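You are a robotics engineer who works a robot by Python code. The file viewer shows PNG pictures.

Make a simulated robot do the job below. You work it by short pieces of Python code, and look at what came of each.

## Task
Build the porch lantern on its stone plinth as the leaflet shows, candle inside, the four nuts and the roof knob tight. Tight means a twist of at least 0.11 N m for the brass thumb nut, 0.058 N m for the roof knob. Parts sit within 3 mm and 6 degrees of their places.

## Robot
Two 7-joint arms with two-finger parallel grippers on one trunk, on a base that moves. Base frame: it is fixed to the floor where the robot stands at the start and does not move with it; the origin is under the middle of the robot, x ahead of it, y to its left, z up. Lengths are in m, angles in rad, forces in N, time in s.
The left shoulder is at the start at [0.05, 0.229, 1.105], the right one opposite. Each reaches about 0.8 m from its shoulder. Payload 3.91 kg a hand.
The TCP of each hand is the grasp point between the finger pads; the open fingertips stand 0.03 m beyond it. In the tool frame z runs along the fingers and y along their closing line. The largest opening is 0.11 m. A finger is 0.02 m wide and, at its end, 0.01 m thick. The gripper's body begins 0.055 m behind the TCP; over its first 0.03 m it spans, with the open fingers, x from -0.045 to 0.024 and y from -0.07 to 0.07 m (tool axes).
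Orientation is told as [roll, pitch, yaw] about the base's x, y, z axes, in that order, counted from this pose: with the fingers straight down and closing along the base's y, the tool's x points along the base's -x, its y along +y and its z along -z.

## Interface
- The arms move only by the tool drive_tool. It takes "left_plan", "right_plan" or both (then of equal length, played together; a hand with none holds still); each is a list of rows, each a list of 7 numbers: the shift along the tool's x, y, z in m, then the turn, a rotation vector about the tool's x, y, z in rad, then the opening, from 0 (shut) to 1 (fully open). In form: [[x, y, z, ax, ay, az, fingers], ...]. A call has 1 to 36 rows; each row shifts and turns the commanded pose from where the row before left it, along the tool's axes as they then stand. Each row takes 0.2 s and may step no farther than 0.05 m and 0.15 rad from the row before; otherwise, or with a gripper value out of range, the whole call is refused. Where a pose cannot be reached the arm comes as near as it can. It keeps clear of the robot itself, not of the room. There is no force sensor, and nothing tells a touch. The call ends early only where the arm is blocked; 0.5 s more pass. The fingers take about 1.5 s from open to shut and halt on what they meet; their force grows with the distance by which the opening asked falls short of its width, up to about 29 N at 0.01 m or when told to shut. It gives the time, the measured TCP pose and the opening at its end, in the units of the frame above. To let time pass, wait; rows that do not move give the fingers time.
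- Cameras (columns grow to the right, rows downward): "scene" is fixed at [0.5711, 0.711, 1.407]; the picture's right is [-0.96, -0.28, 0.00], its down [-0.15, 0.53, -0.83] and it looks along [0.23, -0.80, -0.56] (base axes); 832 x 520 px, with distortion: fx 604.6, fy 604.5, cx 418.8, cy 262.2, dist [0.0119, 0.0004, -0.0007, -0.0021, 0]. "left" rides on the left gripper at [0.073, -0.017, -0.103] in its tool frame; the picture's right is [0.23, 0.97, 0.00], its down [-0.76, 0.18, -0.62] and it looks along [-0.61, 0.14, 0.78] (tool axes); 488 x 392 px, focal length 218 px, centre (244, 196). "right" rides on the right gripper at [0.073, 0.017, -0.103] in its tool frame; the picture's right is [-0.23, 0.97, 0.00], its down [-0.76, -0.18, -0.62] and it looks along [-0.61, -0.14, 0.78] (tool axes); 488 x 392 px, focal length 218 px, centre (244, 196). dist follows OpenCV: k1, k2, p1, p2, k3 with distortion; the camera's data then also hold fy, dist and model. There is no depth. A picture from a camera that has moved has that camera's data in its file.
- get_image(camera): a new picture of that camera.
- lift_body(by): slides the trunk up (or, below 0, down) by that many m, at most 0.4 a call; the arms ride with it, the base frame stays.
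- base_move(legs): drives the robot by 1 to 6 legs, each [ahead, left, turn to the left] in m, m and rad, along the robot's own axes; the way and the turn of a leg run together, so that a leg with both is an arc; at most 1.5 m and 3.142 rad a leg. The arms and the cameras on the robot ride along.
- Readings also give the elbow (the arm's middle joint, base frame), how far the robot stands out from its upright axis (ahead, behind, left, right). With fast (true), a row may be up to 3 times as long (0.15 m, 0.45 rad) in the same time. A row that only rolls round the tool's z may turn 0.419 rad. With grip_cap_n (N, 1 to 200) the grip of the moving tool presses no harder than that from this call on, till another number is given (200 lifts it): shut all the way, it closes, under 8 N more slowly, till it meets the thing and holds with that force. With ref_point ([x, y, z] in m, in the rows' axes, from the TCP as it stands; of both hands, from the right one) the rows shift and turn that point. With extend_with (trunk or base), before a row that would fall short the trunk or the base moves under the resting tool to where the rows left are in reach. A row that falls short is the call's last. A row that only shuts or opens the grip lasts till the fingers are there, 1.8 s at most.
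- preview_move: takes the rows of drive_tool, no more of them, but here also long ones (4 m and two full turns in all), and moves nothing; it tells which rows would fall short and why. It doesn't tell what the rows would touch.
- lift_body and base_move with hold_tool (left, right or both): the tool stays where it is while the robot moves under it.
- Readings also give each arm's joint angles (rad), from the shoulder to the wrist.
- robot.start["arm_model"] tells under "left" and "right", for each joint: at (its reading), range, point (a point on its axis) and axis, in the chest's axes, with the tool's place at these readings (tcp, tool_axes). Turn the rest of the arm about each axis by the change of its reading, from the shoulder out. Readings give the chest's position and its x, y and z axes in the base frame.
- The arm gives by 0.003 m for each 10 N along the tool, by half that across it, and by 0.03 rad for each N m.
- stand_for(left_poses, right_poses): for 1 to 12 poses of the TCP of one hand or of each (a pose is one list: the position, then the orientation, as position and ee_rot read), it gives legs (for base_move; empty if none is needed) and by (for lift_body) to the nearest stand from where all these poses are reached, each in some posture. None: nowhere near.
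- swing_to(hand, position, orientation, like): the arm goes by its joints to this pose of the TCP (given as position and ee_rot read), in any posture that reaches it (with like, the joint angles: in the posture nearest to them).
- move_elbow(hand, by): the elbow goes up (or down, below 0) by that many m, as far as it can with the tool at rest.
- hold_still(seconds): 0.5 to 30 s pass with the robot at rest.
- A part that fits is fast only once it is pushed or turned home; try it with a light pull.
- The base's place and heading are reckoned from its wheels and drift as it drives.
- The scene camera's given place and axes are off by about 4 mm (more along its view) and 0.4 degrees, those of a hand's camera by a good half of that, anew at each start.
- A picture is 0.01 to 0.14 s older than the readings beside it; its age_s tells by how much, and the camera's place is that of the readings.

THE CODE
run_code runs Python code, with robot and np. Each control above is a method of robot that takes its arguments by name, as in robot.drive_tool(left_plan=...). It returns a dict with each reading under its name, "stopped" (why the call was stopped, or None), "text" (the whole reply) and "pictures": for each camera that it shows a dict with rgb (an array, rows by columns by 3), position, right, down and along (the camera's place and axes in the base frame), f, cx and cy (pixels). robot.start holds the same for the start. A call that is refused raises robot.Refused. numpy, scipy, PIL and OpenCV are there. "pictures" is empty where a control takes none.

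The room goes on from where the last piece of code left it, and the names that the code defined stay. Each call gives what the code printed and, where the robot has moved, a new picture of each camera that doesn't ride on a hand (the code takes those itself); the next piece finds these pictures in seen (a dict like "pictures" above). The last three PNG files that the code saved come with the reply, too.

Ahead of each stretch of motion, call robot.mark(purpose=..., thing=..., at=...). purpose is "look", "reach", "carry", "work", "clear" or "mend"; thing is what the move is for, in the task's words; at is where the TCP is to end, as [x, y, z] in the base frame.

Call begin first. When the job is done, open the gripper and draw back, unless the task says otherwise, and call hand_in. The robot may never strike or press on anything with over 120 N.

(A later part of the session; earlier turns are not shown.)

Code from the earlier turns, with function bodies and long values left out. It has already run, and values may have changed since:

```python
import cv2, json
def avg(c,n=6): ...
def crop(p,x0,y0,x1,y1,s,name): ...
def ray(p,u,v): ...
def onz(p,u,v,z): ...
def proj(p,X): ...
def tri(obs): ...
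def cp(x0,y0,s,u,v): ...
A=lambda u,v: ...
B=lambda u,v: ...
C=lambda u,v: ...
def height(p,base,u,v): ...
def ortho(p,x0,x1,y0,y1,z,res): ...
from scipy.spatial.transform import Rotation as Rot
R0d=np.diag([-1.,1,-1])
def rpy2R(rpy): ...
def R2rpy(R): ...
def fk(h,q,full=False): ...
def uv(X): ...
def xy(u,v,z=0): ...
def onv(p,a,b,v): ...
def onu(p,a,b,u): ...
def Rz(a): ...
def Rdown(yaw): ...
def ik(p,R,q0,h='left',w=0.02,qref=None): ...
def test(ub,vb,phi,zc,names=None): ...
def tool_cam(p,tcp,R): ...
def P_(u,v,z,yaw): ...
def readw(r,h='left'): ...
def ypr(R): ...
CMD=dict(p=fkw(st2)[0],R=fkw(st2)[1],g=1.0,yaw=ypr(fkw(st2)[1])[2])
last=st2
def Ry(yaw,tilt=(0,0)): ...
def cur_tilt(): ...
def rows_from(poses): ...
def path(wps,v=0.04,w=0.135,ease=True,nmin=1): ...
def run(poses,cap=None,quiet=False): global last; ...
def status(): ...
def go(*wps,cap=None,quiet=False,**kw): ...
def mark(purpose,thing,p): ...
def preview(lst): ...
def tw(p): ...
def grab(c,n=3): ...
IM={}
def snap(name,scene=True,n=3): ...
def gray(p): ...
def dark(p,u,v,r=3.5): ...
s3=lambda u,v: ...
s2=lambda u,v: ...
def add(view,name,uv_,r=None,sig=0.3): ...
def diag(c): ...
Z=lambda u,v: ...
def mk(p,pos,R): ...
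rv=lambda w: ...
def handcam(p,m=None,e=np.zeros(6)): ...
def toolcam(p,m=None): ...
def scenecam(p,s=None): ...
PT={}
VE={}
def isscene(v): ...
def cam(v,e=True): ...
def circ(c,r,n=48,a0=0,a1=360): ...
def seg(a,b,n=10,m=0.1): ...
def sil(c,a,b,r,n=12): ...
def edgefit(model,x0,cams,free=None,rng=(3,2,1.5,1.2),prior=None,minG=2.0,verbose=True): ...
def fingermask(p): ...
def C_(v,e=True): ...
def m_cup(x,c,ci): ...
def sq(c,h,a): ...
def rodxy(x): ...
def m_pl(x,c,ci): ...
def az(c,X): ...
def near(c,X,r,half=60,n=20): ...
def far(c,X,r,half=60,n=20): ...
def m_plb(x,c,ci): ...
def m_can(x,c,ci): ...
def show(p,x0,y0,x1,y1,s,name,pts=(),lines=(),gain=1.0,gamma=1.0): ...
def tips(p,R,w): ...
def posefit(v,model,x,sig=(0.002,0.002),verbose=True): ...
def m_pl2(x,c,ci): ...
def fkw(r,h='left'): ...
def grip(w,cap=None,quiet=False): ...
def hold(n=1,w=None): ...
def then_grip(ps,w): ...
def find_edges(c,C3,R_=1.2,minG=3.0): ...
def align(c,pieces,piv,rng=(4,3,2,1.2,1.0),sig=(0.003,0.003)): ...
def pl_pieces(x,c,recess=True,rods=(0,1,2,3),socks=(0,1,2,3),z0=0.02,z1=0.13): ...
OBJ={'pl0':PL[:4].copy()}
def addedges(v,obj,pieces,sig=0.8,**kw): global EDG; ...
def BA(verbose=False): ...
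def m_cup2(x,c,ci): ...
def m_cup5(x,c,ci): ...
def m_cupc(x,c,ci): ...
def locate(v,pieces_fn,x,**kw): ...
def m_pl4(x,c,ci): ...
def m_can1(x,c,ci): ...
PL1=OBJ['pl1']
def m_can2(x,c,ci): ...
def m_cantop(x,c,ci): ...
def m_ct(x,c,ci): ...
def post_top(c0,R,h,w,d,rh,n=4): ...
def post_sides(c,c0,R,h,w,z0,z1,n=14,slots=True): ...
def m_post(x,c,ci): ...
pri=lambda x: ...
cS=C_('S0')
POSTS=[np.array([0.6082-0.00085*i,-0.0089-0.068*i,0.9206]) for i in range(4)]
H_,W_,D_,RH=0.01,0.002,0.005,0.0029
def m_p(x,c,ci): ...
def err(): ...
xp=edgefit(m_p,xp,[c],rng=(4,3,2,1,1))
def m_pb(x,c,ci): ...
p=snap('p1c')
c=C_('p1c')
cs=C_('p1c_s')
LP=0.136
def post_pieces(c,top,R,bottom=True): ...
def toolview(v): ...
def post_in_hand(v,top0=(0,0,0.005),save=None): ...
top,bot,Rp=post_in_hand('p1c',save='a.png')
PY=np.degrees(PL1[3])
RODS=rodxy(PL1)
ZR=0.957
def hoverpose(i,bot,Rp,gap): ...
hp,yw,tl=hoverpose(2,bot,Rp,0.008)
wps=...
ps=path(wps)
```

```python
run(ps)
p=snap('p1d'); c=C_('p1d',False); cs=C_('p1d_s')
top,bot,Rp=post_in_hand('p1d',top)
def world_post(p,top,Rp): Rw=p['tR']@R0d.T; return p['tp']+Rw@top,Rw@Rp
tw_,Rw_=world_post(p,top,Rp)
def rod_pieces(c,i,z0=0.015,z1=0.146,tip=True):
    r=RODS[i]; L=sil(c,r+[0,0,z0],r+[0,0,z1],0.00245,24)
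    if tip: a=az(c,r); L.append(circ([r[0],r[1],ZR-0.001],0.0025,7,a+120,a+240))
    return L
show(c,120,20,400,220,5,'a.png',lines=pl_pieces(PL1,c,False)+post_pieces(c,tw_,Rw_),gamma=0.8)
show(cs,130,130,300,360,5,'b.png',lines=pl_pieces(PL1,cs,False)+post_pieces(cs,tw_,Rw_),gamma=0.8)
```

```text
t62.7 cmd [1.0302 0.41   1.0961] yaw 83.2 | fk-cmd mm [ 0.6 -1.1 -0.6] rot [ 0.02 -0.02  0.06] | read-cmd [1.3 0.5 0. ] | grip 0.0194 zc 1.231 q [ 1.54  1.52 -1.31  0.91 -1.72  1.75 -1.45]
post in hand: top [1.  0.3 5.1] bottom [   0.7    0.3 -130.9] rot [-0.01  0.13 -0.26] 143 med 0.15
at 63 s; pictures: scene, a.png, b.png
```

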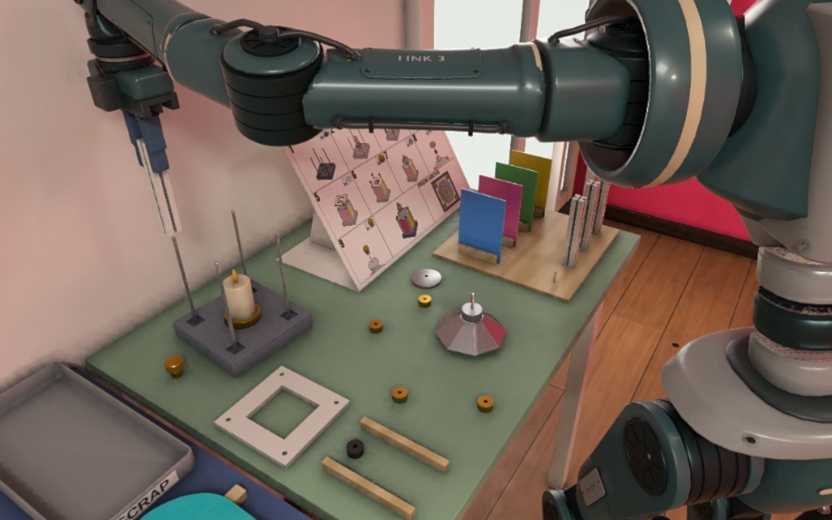

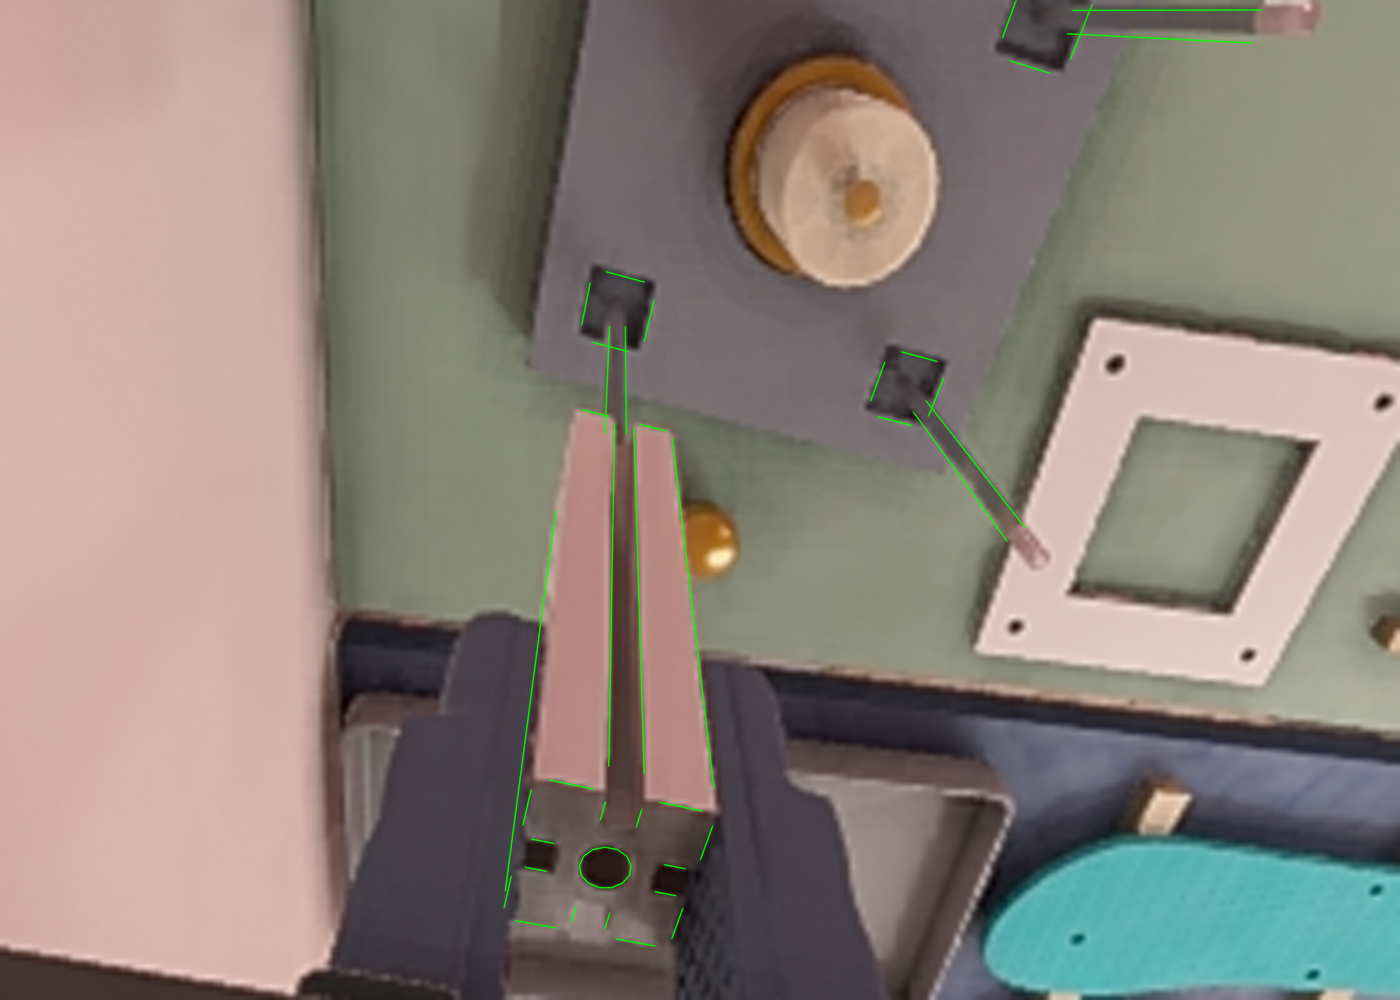

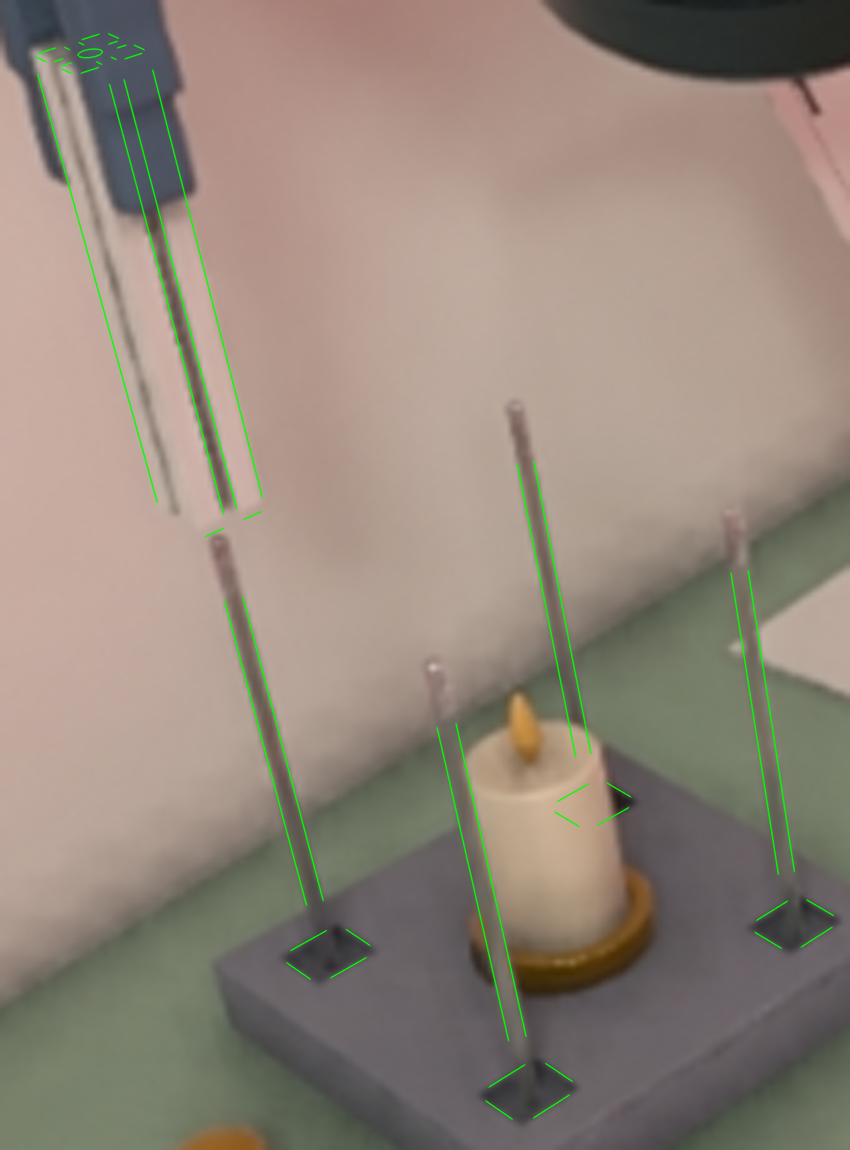

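```python
def m_frame(x,c,ci):
    L=[]
    so=sq(x[:3],x[4],x[3]); si=sq(x[:3],x[5],x[3])
    for j in range(4): L+=[seg(so[j],so[j+1],14,.06),seg(si[j],si[j+1],10,.08)]
    for k in sq(x[:3],0.05,x[3])[:4]: L.append(circ(k,x[6],10))
    return L
fc=np.mean([PT[k] for k in('f1','f2','f3','f4')],0)
FR=edgefit(m_frame,np.r_[fc,-0.0135,0.063,0.035,0.003],[C_('cup0'),C_('pl1a'),C_('can2'),C_('cup3'),cS],rng=(3,2,1,1))
CAN=np.array([0.9734,0.3661,0.8746]); filled=set()
def static_pieces(c,frame=True,skip=()):
    L=[]
    for i,r in enumerate(RODS):
        if i in skip: continue
        if i not in filled:
            s=sq(r,0.0105,PL1[3]); L+=[seg(s[j],s[j+1],6,.2) for j in range(4)]; L+=rod_pieces(c,i)
        else:
            L+=rod_pieces(c,i,0.135,0.146)
    L.append(circ(CAN,0.02,30))
    if frame: L+=m_frame(FR,c,0)
    return L
def addmask(c,pts):
    m=c['mask'].astype(np.uint8); q=proj(c,pts); cv2.fillConvexPoly(m,cv2.convexHull(q.round().astype(np.int32)),1); c['mask']=cv2.dilate(m,np.ones((2,2),np.uint8))>0
def box8(c0,R,h,z0,z1): return np.array([[a*h[0],b*h[1],z] for a in(1,-1) for b in(1,-1) for z in(z0,z1)])@R.T+c0
def truepose(v,pieces_fn,occl=(),sig=(0.0015,0.0015),rng=(4,2.5,1.5,1.0),save=None):
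    """true TCP pose from the static outline; stores VE"""
    p=IM[v]; c=C_(v,False)
    for o in occl: addmask(c,o)
    e,X,E,N,med=align(c,pieces_fn(c),p['tp'],rng=rng,sig=sig)
    VE[v]=np.r_[-e[:3],-e[3:]]; print('true-fk',np.round(VE[v]*1000,1),len(X),'med %.2f'%med)
    if save: show(C_(v),100,0,440,240,4,save,lines=pieces_fn(c),pts=[X],gamma=0.8)
    return p['tp']+VE[v][:3],rv(VE[v][3:])@p['tR']
def post_state(v,i,top0,save=None,scene=True):
    p=IM[v]; top,bot,Rp=post_in_hand(v,top0)
    tw_,Rw_=world_post(p,top,Rp)
    tp,tR=truepose(v,static_pieces,[box8(tw_,Rw_,(.0115,.0115),0.001,-LP-.002)],save=save)
    Rw=tR@R0d.T; T=tp+Rw@top; Bt=tp+Rw@bot; Rq=Rw@Rp
    yw=(np.degrees(np.arctan2(Rq[1,0],Rq[0,0])-PL1[3])+45)%90-45
    print('foot-rod mm',np.round((Bt[:2]-RODS[i][:2])*1000,1),'foot z %.4f'%Bt[2],'top-rod',np.round((T[:2]-RODS[i][:2])*1000,1),'top z %.4f'%T[2],'yaw %.2f'%yw)
    if scene and v+'_s' in IM:
        cs=C_(v+'_s'); g=gray(cs); out=[]
        cl=Rq.T@(cs['position']-T)
        for k in range(4):
            Q=Rz(k*np.pi/2); q=Q.T@cl
            if q[0]>0.3*abs(q[1]):
                X=seg([H_,0,-LP+0.004],[H_,0,-LP+0.05],16,0)@Q.T@Rq.T+T; uvq=proj(cs,X); s=np.arange(-3,3.01,.1)
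                pr=cv2.remap(g,(uvq[:,:1]+s).astype(np.float32),(uvq[:,1:]+0*s).astype(np.float32),cv2.INTER_CUBIC).mean(0)
                w=np.clip(np.median(pr)*0.5+pr.min()*0.5-pr,0,None); out.append((w*s).sum()/w.sum())
        d=(T-cs['position'])@cs['along']; print(' scene: slots off to the right by mm',np.round(np.array(out)*d/604.6*1000,1),'(right =',np.round(cs['right'][:2],2),')')
    return top,bot,Rp,T,Bt,yw
top,bot,Rp,T_,Bt,yw=post_state('p1d',2,top,'a.png')
```

```text
fit [ 0.8046  0.4634  0.7855 -0.0122  0.063   0.0346  0.0029] n,med [(113, 0.11), (87, 0.12), (109, 0.13), (69, 0.12), (136, 0.08)]
post in hand: top [1.  0.3 5.1] bottom [   0.7    0.3 -130.9] rot [-0.01  0.13 -0.28] 144 med 0.14
true-fk [-0.6  1.1  0.8  0.   0.1 -1. ] 371 med 0.12
foot-rod mm [ 0.  -0.1] foot z 0.9654 top-rod [-0.  -0.2] top z 1.1014 yaw -0.17
 scene: slots off to the right by mm [0.6 0.3] (right = [-0.85 -0.53] )
at 63 s; pictures: a.png
```

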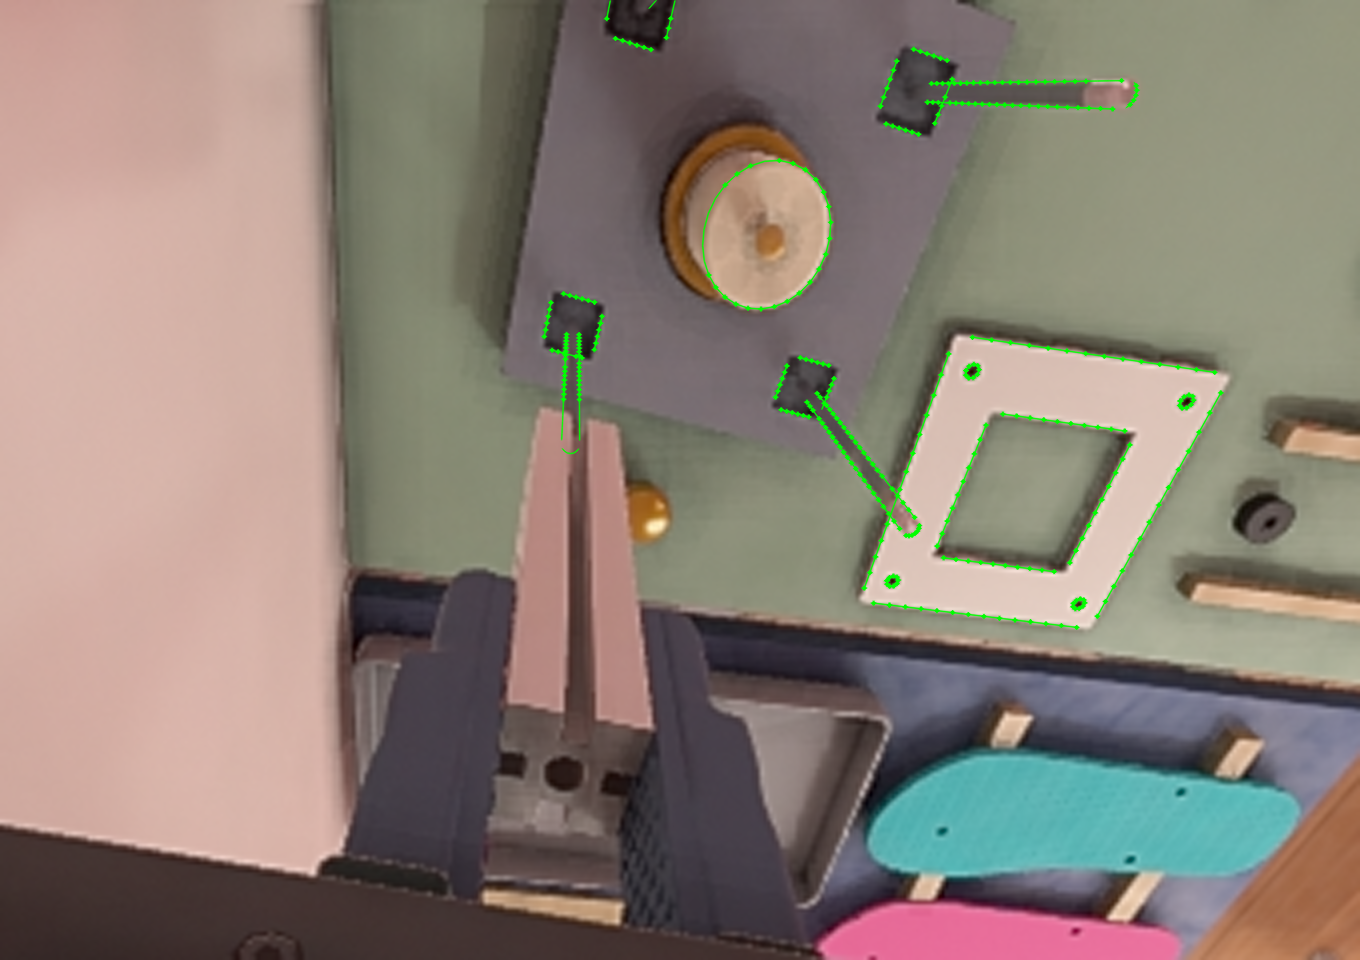

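```python
def plinth_check(v):
    x=edgefit(lambda x,c,ci:sum([sil(c,r+[0,0,0.135 if i in filled else .04],r+[0,0,.146],0.00245,12) for i,r in enumerate(rodxy(x))],[])+[seg(*sq(x[:3]-[0,0,0.0275],0.075,x[3])[j:j+2],20) for j in(0,1)],PL1,[C_(v+'_s')],free=[0,1,3],verbose=False)
    print('plinth shift',np.round((x-PL1)[[0,1,3]]*1000,1)); return x
plinth_check('p1d')
go(dict(dp=(0,0,-0.015),v=0.002))
snap('p1e'); top,bot,Rp,T_,Bt,yw=post_state('p1e',2,top); plinth_check('p1e')
```

```text
plinth shift [ 0.9 -0.6 -1.4]
t64.9 cmd [1.0302 0.41   1.0811] yaw 83.2 | fk-cmd mm [ 0.2 -2.1 -0.4] rot [-0.09 -0.09  0.04] | read-cmd [-0.5 -0.1 -0.2] | grip 0.0194 zc 1.231 q [ 1.5   1.53 -1.33  0.92 -1.68  1.7  -1.44]
post in hand: top [1.3 0.4 4.7] bottom [   0.8    0.3 -131.3] rot [-0.05  0.21 -0.11] 143 med 0.15
true-fk [-0.8  1.9  0.2  3.   1.7  0.5] 372 med 0.12
foot-rod mm [-0.6 -0.1] foot z 0.9495 top-rod [-0.7 -0.1] top z 1.0855 yaw 0.07
 scene: slots off to the right by mm [0.7 0.4] (right = [-0.85 -0.53] )
plinth shift [ 0.5 -0.3 -1.2]
at 65 s; pictures: scene
```

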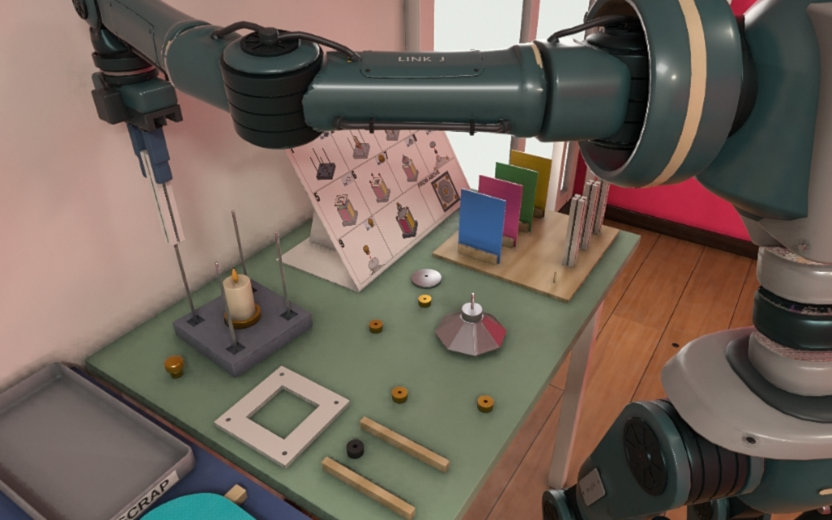

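```python
go(dict(dp=(0.0003,0,-0.05),v=0.0035),dict(dp=(0,0,-0.0875),v=0.005))
snap('p1f'); top,bot,Rp,T_,Bt,yw=post_state('p1f',2,top); plinth_check('p1f')
c=C_('p1f'); show(c,190,50,300,220,7,'a.png',gamma=0.7,lines=pl_pieces(PL1,c,False,(),(2,)))
```

```text
t72.0 cmd [1.0305 0.41   0.9436] yaw 83.2 | fk-cmd mm [ 0.2 -1.2 -0.5] rot [ 0.02 -0.02  0.06] | read-cmd [ 0.9  1.1 -0.3] | grip 0.0194 zc 1.231 q [ 1.17  1.48 -1.52  0.86 -1.37  1.29 -1.48]
post in hand: top [0.7 0.4 5.5] bottom [   1.2   -0.1 -130.5] rot [-0.19 -0.18  0.01] 140 med 0.18
true-fk [-0.6  1.5  0.4  0.1  0.3  1. ] 281 med 0.11
foot-rod mm [0.4 0.7] foot z 0.8129 top-rod [-0.2 -0. ] top z 0.9489 yaw 0.24
 scene: slots off to the right by mm [-0.4  0.2] (right = [-0.85 -0.53] )
plinth shift [ 0.8 -0.6 -1.5]
at 72 s; pictures: scene, a.png
```

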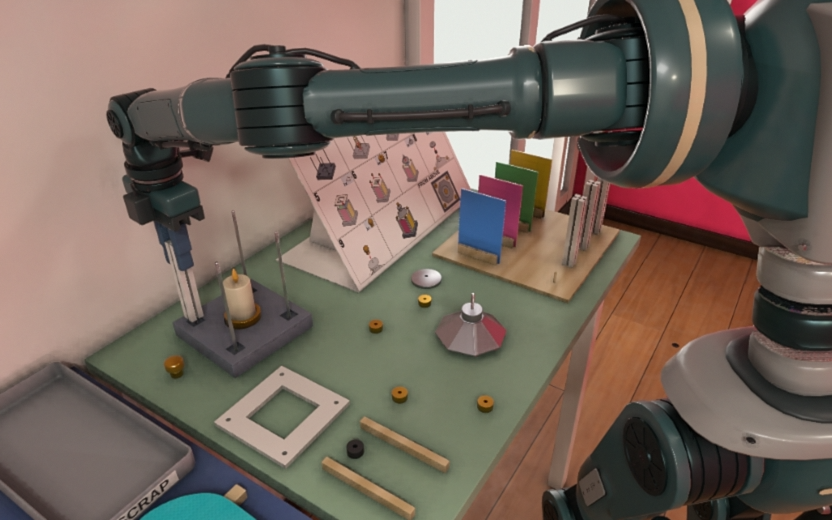

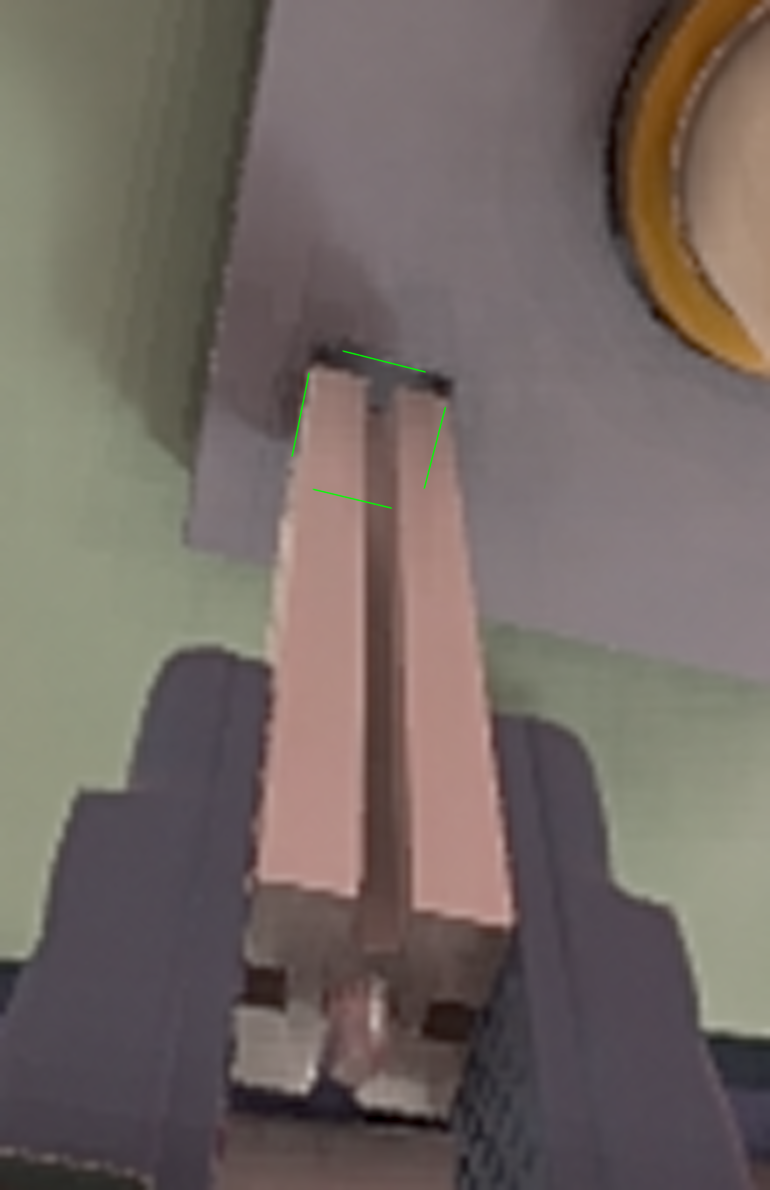

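```python
c=C_('cup3'); r0=rodxy(OBJ['pl0'])[0]
for q in [(1110,548),(1230,575)]:
    o,d=ray(c,*cp(130,10,6,*q)); n=Rz(OBJ['pl0'][3])@[0,1,0]; t=((r0-o)@n+0.0105)/(d@n); print('floor',(o+t*d)[2]-r0[2])
go(dict(dp=(-0.0002,-0.0003,-0.0135),v=0.002))
snap('p1g'); top,bot,Rp,T_,Bt,yw=post_state('p1g',2,top); plinth_check('p1g')
c=C_('p1g'); show(c,190,50,300,220,7,'a.png',gamma=0.7)
```

```text
floor -0.021354124606252967
floor -0.02395453370868883
t73.7 cmd [1.0303 0.4097 0.9301] yaw 83.2 | fk-cmd mm [0.  0.  0.5] rot [-0.07 -0.17  0.14] | read-cmd [-1.3  0.8  0.5] | grip 0.0194 zc 1.23 q [ 1.14  1.47 -1.53  0.84 -1.34  1.25 -1.49]
post in hand: top [0.9 0.5 5.2] bottom [   1.6   -0.1 -130.8] rot [-0.23 -0.27  0.05] 129 med 0.20
true-fk [-0.8  0.7  0.4  0.9  1.1 -0.1] 285 med 0.11
foot-rod mm [0.  1.2] foot z 0.8002 top-rod [-0.9  0.3] top z 0.9362 yaw 0.30
 scene: slots off to the right by mm [-2.2  0.5] (right = [-0.85 -0.53] )
plinth shift [ 0.7 -0.5 -1.2]
at 74 s; pictures: scene, a.png
```

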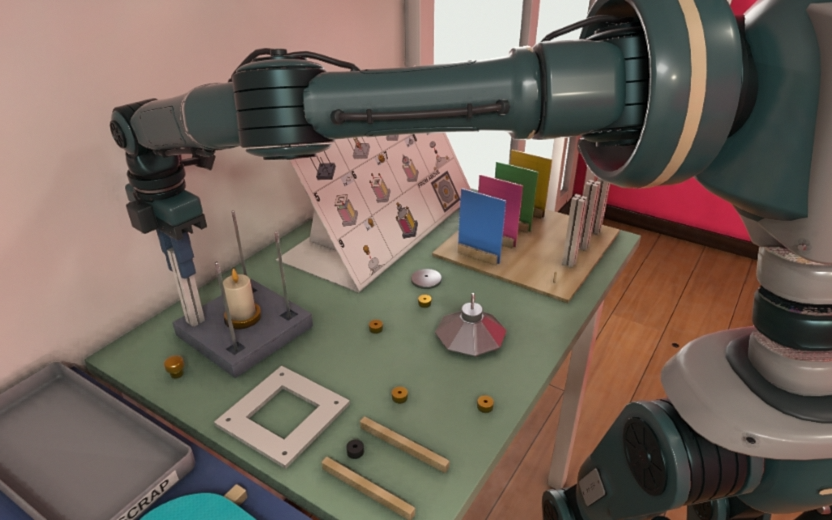

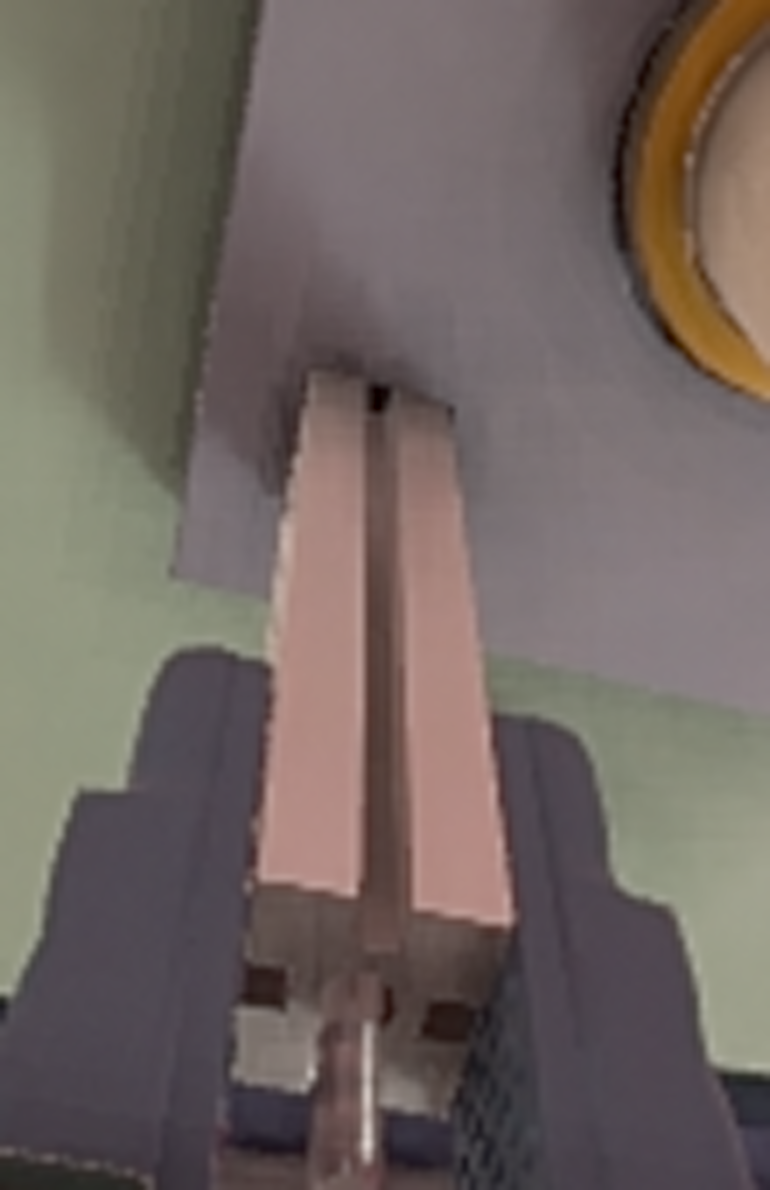

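```python
go(dict(dp=(0,0,-0.0015),v=0.0015))
filled.add(2)
mark('clear','corner post',CMD['p']+[0,0,0.07])
grip(0.036,quiet=True)
go(dict(dp=(0,0,0.03),v=0.01),dict(dp=(0,0,0.04),v=0.018,tilt=(0,0),g=0.042),quiet=True)
snap('p1h'); tp,tR=truepose('p1h',static_pieces); c=C_('p1h')
xp=edgefit(m_p,np.r_[RODS[2][:2],0.9365,PL1[3]],[c],rng=(3,2,1,1)); print(xp[:2]-RODS[2][:2],np.degrees(xp[3]-PL1[3]))
show(c,190,50,300,220,7,'a.png',gamma=0.7,lines=m_p(xp,c,0))
def fetch_post(k):
    P0=POSTS[k]+[0.0002,0.0008,0]
    mark('reach','corner post',P0-[0,0,0.005])
    go(dict(p=(0.90,0.32,1.035)),dict(p=P0+[0.06,0.07,0.10],yaw=89.25,g=0.05),dict(p=P0+[0,0,0.045],v=0.02))
    v=f'p{k+1}a'; p=snap(v,False); c=C_(v)
    xp=edgefit(m_p,np.r_[P0,-0.013],[c],free=[0,1,3],rng=(3,2,1,1))
    assert np.linalg.norm(xp[:2]-P0[:2])<0.003
    go(dict(p=(xp[0],xp[1],0.94),v=0.010),dict(p=(xp[0],xp[1],0.915),g=0.036,v=0.006),quiet=True)
    v=f'p{k+1}b'; p=snap(v,False); c=C_(v)
    xp=edgefit(m_p,xp,[c],rng=(4,3,2,1,1)); d=p['tR'].T@(xp[:3]-p['tp']); print('in tool',d)
    assert np.abs(d[:2]).max()<0.003
    grip(0.008)
fetch_post(1)
```

```text
t74.1 cmd [1.0303 0.4097 0.9286] yaw 83.2 | fk-cmd mm [-0.1 -1.1  1.7] rot [-0.13 -0.13  0.07] | read-cmd [-1.4  0.8  1.8] | grip 0.0194 zc 1.23 q [ 1.14  1.46 -1.53  0.84 -1.34  1.25 -1.49]
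true-fk [-0.2  0.7  0.6 -0.1 -0.5 -0.5] 362 med 0.12
fit [ 1.03    0.4114  0.937  -0.1154] n,med [(67, 0.13)]
[-0.      0.0003] 0.3069789442952144
t81.3 cmd [ 0.6075 -0.0761  0.9656] yaw 89.2 | fk-cmd mm [ 0.5 -3.5  0.3] rot [-0.01 -0.21 -0.3 ] | read-cmd [ 0.9 -3.  -0.1] | grip 0.0506 zc 1.23 q [ 1.29  0.55 -1.48  1.88 -1.82  1.59  0.59]
fit [ 0.6079 -0.0773  0.9206 -0.0111] n,med [(69, 0.12)]
fit [ 0.6081 -0.0762  0.9198 -0.0182] n,med [(65, 0.14)]
in tool [-0.0029  0.0004 -0.0043]
t84.4 cmd [ 0.6079 -0.0773  0.915 ] yaw 89.2 | fk-cmd mm [-0.2 -1.1  0.2] rot [ 0.07 -0.18 -0.14] | read-cmd [-0.8 -1.1  1. ] | grip 0.0195 zc 1.23 q [ 1.21  0.54 -1.54  1.83 -1.91  1.51  0.57]
at 84 s; pictures: scene, a.png
```

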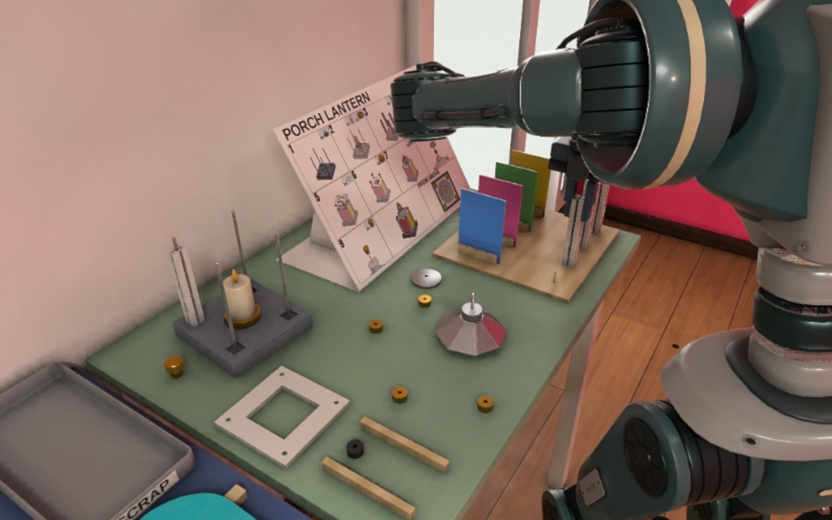

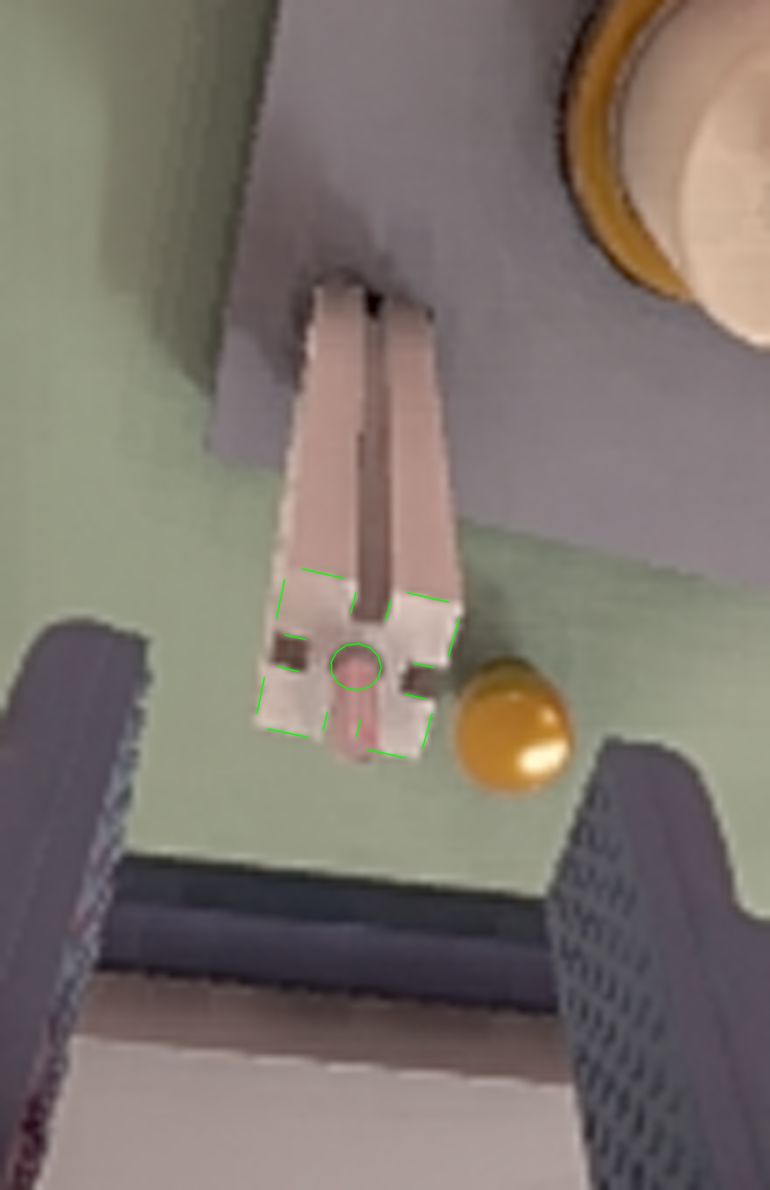

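```python
def carry_post(k,i):
    global top,bot,Rp,T_,Bt,yw
    v=f'p{k+1}c'; snap(v,False); p=IM[f'p{k+1}b']
    top,bot,Rp=post_in_hand(v,R0d@(p['tR'].T@(POSTS[k]+[0,0.0008,-0.0008]-p['tp']))*[1,0,1])
    hp,yw,tl=hoverpose(i,bot,Rp,0.008)
    mark('carry','corner post',[hp[0],hp[1],0.93]); P0=CMD['p'].copy()
    wps=[dict(p=P0+[0,0,0.012],v=0.005),dict(p=P0+[0,0,0.035],v=0.009),dict(p=P0+[0.005,0.03,0.11],v=0.03),dict(p=(0.78,0.20,1.12),yaw=yw,tilt=tl),dict(p=hp+[-0.04,-0.005,0.028],v=0.035),dict(p=hp+[0,0,0.012],v=0.015),dict(p=hp,v=0.005)]
    ps=path(wps); t=robot.preview_move(left_plan=rows_from(ps[:36]))['text']; print(len(ps),t); assert 'every' in t
    run(ps)
    v=f'p{k+1}d'; snap(v); top,bot,Rp,T_,Bt,yw=post_state(v,i,top,'a.png'); plinth_check(v)
def static_pieces(c,frame=True,skip=()):
    L=[]
    for i,r in enumerate(RODS):
        if i in skip: continue
        if i not in filled:
            s=sq(r,0.0105,PL1[3]); L+=[seg(s[j],s[j+1],6,.2) for j in range(4)]; L+=rod_pieces(c,i)
        else:
            L+=rod_pieces(c,i,0.135,0.146)+post_top(np.r_[r[:2],0.937],Rz(PL1[3]),H_,W_,D_,RH)[1:]
    L.append(circ(CAN,0.02,30))
    if frame: L+=m_frame(FR,c,0)
    return L
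carry_post(1,1)
```

```text
post in hand: top [2.7 0.4 3.7] bottom [   2.2    0.  -132.3] rot [-0.18  0.24  0.01] 151 med 0.17
29 every row is in reach
t90.5 cmd [1.0181 0.309  1.0973] yaw 83.1 | fk-cmd mm [ 0.2 -1.5  0.4] rot [-0.05 -0.23  0.16] | read-cmd [ 0.3 -2.1 -0.2] | grip 0.0195 zc 1.23 q [ 1.37  1.43 -1.13  1.1  -1.71  1.78 -1.18]
post in hand: top [2.5 0.5 4. ] bottom [   1.9    0.1 -132. ] rot [-0.17  0.24  0.18] 150 med 0.16
true-fk [ 0.1  0.5  0.3 -0.4  0.5  0.9] 313 med 0.12
foot-rod mm [ 0.7 -1.3] foot z 0.9660 top-rod [ 0.2 -1.2] top z 1.1020 yaw 0.38
 scene: slots off to the right by mm [0.6 0.4] (right = [-0.85 -0.53] )
plinth shift [ 0.6 -0.4 -1.6]
at 91 s; pictures: scene, a.png
```

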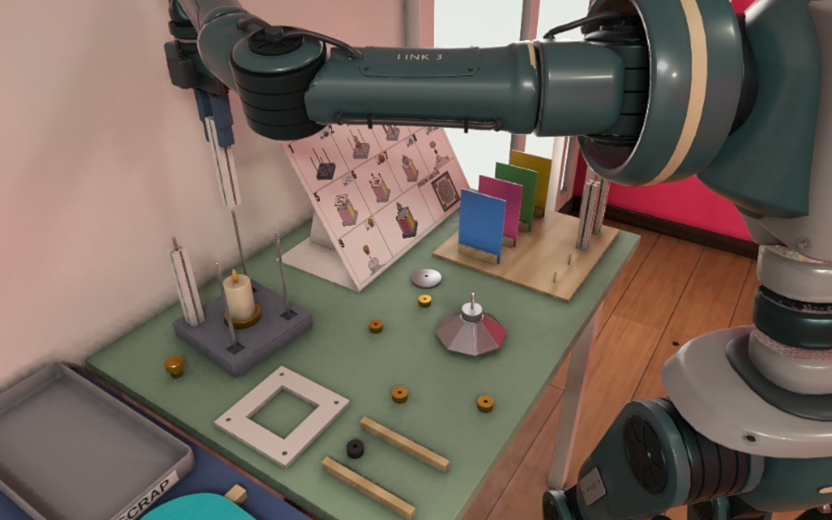

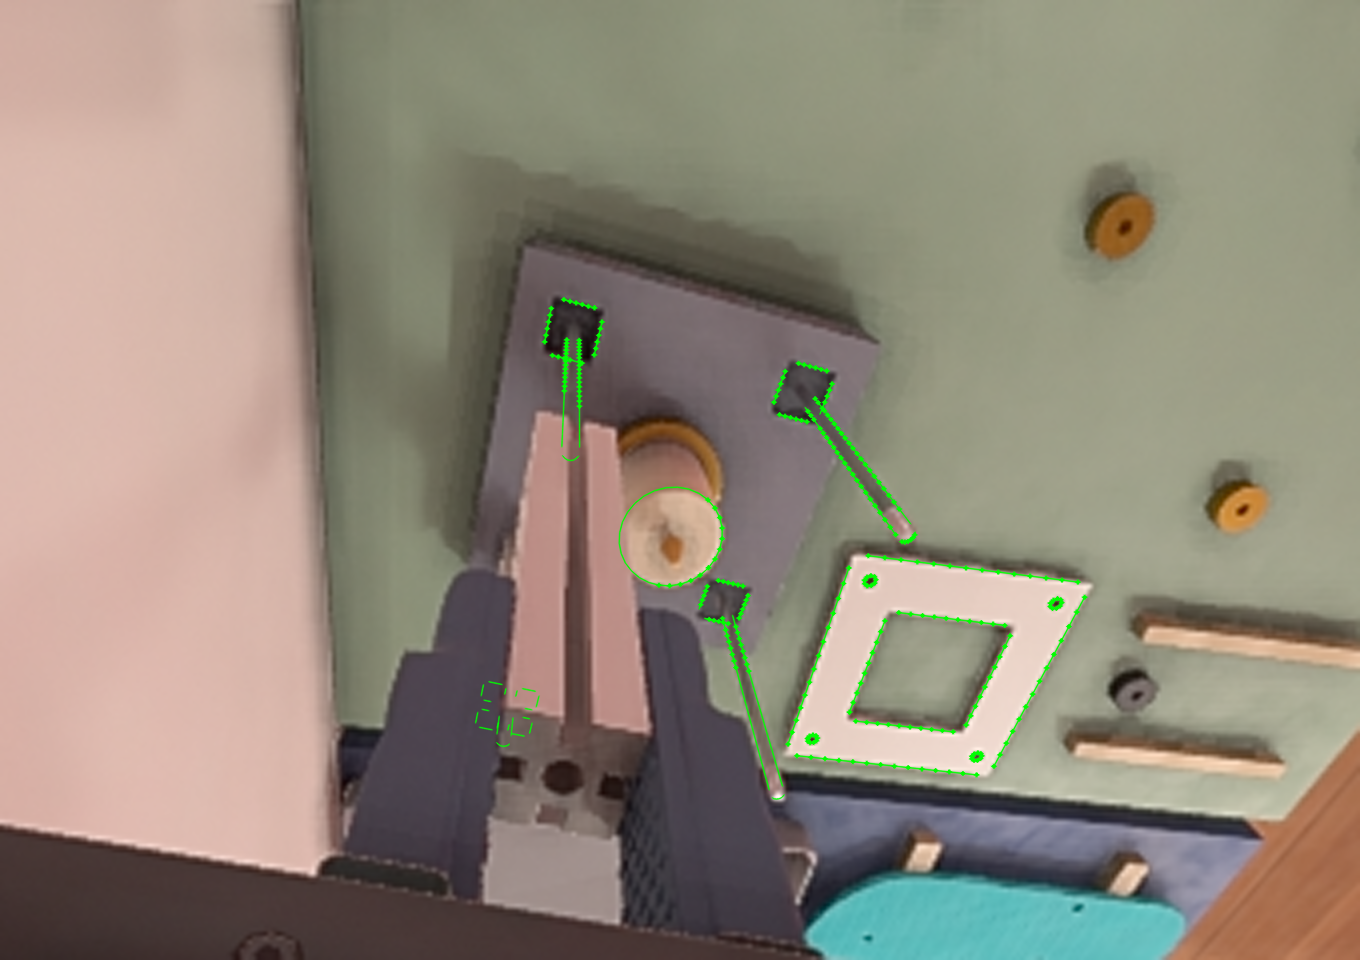

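```python
def insert_post(k,i):
    global top,bot,Rp,T_,Bt,yw
    d=RODS[i][:2]-Bt[:2]; gap=Bt[2]-ZR; top0=top.copy()
    go(dict(dp=(d[0]*0.9,d[1]*0.9,-(gap-0.004)),v=0.002),dict(dp=(0,0,-0.010),v=0.002))
    v=f'p{k+1}e'; snap(v); top,bot,Rp,T_,Bt,yw=post_state(v,i,top)
    assert Bt[2]<ZR-0.0035 and abs(top[2]-top0[2])<0.0015 and err()[2]<0.0025
    d=RODS[i][:2]-(Bt[:2]+T_[:2])/2
    go(dict(dp=(d[0]*0.5,d[1]*0.5,-0.04),v=0.004),dict(dp=(0,0,0.8115-Bt[2]+0.04),v=0.0055))
    v=f'p{k+1}f'; snap(v); top,bot,Rp,T_,Bt,yw=post_state(v,i,top,scene=False); plinth_check(v)
    assert abs(yw)<1.2 and abs(Bt[2]-0.8115)<0.002
    go(dict(dp=(0,0,0.7988-Bt[2]),v=0.002))
    v=f'p{k+1}g'; snap(v); top,bot,Rp,T_,Bt,yw=post_state(v,i,top,scene=False)
    assert T_[2]<0.9385
    filled.add(i); mark('clear','corner post',CMD['p']+[0,0,0.07])
    grip(0.036,quiet=True)
    go(dict(dp=(0,0,0.03),v=0.01),dict(dp=(0,0,0.04),v=0.018,tilt=(0,0),g=0.042),quiet=True)
    v=f'p{k+1}h'; snap(v); tp,tR=truepose(v,static_pieces); c=C_(v); plinth_check(v)
    xp=edgefit(m_p,np.r_[RODS[i][:2],0.9365,PL1[3]],[c],rng=(3,2,1,1)); print(xp[:2]-RODS[i][:2],np.degrees(xp[3]-PL1[3]))
    show(c,100,0,440,240,4,'a.png',gamma=0.8)
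insert_post(1,1)
```

```text
t92.4 cmd [1.0175 0.3103 1.0823] yaw 83.1 | fk-cmd mm [-0.8 -1.5  0.5] rot [-0.05 -0.22  0.18] | read-cmd [-0.1 -1.2 -0.6] | grip 0.0195 zc 1.23 q [ 1.34  1.44 -1.14  1.12 -1.69  1.73 -1.17]
post in hand: top [2.3 0.4 4.3] bottom [   1.9   -0.  -131.7] rot [-0.19  0.2   0.14] 151 med 0.13
true-fk [ 0.2  0.8  0.4 -0.4 -0.3  0.7] 297 med 0.09
foot-rod mm [-0.7  0.1] foot z 0.9515 top-rod [-1.3  0.1] top z 1.0875 yaw 0.36
 scene: slots off to the right by mm [0.6 0.4] (right = [-0.85 -0.53] )
t98.7 cmd [1.018  0.3102 0.9423] yaw 83.1 | fk-cmd mm [-0.9 -1.2 -1.4] rot [-0.26 -0.25  0.17] | read-cmd [-0.8  0.4 -1.8] | grip 0.0195 zc 1.23 q [ 1.03  1.4  -1.26  1.06 -1.54  1.33 -1.18]
post in hand: top [2.4 0.5 4.4] bottom [   2.8    0.  -131.6] rot [-0.21 -0.17 -0.01] 135 med 0.16
true-fk [ 0.2  1.  -0.2  0.7  1.2  1. ] 199 med 0.09
foot-rod mm [-0.3  1. ] foot z 0.8091 top-rod [-0.9  0.6] top z 0.9451 yaw 0.21
plinth shift [ 1.2 -0.8 -2.5]
Traceback (most recent call last):
  File "code49", line 21, in <module>
    insert_post(1,1)
    ~~~~~~~~~~~^^^^^
  File "code49", line 11, in insert_post
    assert abs(yw)<1.2 and abs(Bt[2]-0.8115)<0.002
           ^^^^^^^^^^^^^^^^^^^^^^^^^^^^^^^^^^^^^^^
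AssertionError
at 99 s; pictures: scene
```

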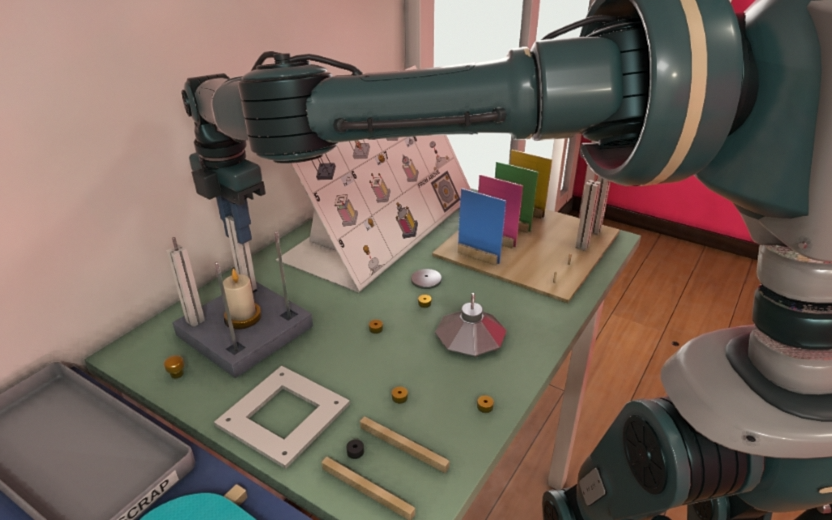

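```python
def seat_post(k,i):
    global top,bot,Rp,T_,Bt,yw
    go(dict(dp=(0,0,(0.9345-top[2])-CMD['p'][2]),v=0.002))
    v=f'p{k+1}g'; snap(v); top,bot,Rp,T_,Bt,yw=post_state(v,i,top,scene=False)
    assert T_[2]<0.9385
    filled.add(i); mark('clear','corner post',CMD['p']+[0,0,0.07])
    grip(0.036,quiet=True)
    go(dict(dp=(0,0,0.03),v=0.01),dict(dp=(0,0,0.04),v=0.018,tilt=(0,0),g=0.042),quiet=True)
    v=f'p{k+1}h'; snap(v); tp,tR=truepose(v,static_pieces); c=C_(v); plinth_check(v)
    xp=edgefit(m_p,np.r_[RODS[i][:2],0.9365,PL1[3]],[c],rng=(3,2,1,1)); print(xp[:2]-RODS[i][:2],np.degrees(xp[3]-PL1[3]))
    show(c,100,0,440,240,4,'b.png',gamma=0.8)
def insert_post(k,i):
    global top,bot,Rp,T_,Bt,yw
    d=RODS[i][:2]-Bt[:2]; gap=Bt[2]-ZR; top0=top.copy()
    go(dict(dp=(d[0]*0.8,d[1]*0.8,-(gap-0.004)),v=0.002),dict(dp=(0,0,-0.010),v=0.002))
    v=f'p{k+1}e'; snap(v); top,bot,Rp,T_,Bt,yw=post_state(v,i,top)
    assert Bt[2]<ZR-0.0035 and abs(top[2]-top0[2])<0.0015 and err()[2]<0.0025
    d=RODS[i][:2]-(Bt[:2]+T_[:2])/2
    go(dict(dp=(d[0]*0.7,d[1]*0.7,-0.04),v=0.004),dict(dp=(0,0,0.812-Bt[2]+0.04),v=0.0055))
    v=f'p{k+1}f'; snap(v); top,bot,Rp,T_,Bt,yw=post_state(v,i,top,scene=False); plinth_check(v)
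    assert abs(yw)<1.2 and abs(Bt[2]-0.812)<0.004
    seat_post(k,i)
seat_post(1,1)
fetch_post(2); carry_post(2,3)
```

```text
t100.4 cmd [1.018  0.3102 0.9301] yaw 83.1 | fk-cmd mm [-0.9 -0.4  1.2] rot [-0.12 -0.1   0.2 ] | read-cmd [-0.6 -0.5  1.8] | grip 0.0195 zc 1.23 q [ 1.02  1.39 -1.27  1.04 -1.53  1.31 -1.19]
post in hand: top [1.6 0.2 5.5] bottom [   3.1    0.1 -130.5] rot [-0.04 -0.64 -0.12] 130 med 0.17
true-fk [ 0.7  0.1  0.  -2.   0.7  0.5] 194 med 0.08
foot-rod mm [-0.2  1.2] foot z 0.8008 top-rod [-0.3 -0.3] top z 0.9368 yaw 0.10
true-fk [ 0.8  1.  -0.1  1.2 -0.1  1.4] 303 med 0.12
plinth shift [ 0.9 -0.7 -1.7]
fit [ 1.0177  0.3117  0.9374 -0.1209] n,med [(63, 0.13)]
[-0.0003 -0.0001] -0.012886569125458215
t108.1 cmd [ 0.6067 -0.1441  0.9656] yaw 89.2 | fk-cmd mm [-0.3 -2.6 -0.7] rot [ 0.04 -0.    0.12] | read-cmd [-0.2 -1.3 -2.5] | grip 0.0499 zc 1.23 q [ 1.26  0.35 -1.41  1.59 -1.86  1.63  0.49]
fit [ 0.6065 -0.1451  0.9206 -0.0138] n,med [(68, 0.16)]
fit [ 0.606  -0.1452  0.9211 -0.0137] n,med [(67, 0.12)]
in tool [-0.0016  0.0004 -0.0063]
t111.2 cmd [ 0.6065 -0.1451  0.915 ] yaw 89.2 | fk-cmd mm [-0.2 -1.7 -0.2] rot [ 0.01  0.04 -0.03] | read-cmd [ 0.9 -1.5 -0.4] | grip 0.0194 zc 1.23 q [ 1.18  0.34 -1.46  1.54 -1.93  1.54  0.46]
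post in hand: top [2.3 0.3 5.6] bottom [   1.8    0.2 -130.4] rot [-0.04  0.19 -0.09] 144 med 0.15
31 every row is in reach
t117.8 cmd [0.9308 0.4208 1.0954] yaw 83.2 | fk-cmd mm [ 1.7 -0.3 -1.4] rot [-0.04 -0.22  0.17] | read-cmd [-0.7 -0.2 -1.5] | grip 0.0194 zc 1.23 q [ 1.32  1.9  -1.24  1.51 -1.5   1.66 -1.21]
post in hand: top [1.9 0.3 6. ] bottom [   1.5    0.3 -129.9] rot [-0.03  0.18  0.12] 144 med 0.16
true-fk [-2.3 -0.3  0.8  2.  -0.4  1.5] 331 med 0.15
foot-rod mm [-0.1 -0.7] foot z 0.9649 top-rod [-0.7 -0.9] top z 1.1009 yaw 0.46
 scene: slots off to the right by mm [ 0.2 -0.1] (right = [-0.85 -0.53] )
plinth shift [ 0.6 -0.4 -0.7]
at 118 s; pictures: scene, b.png, a.png
```

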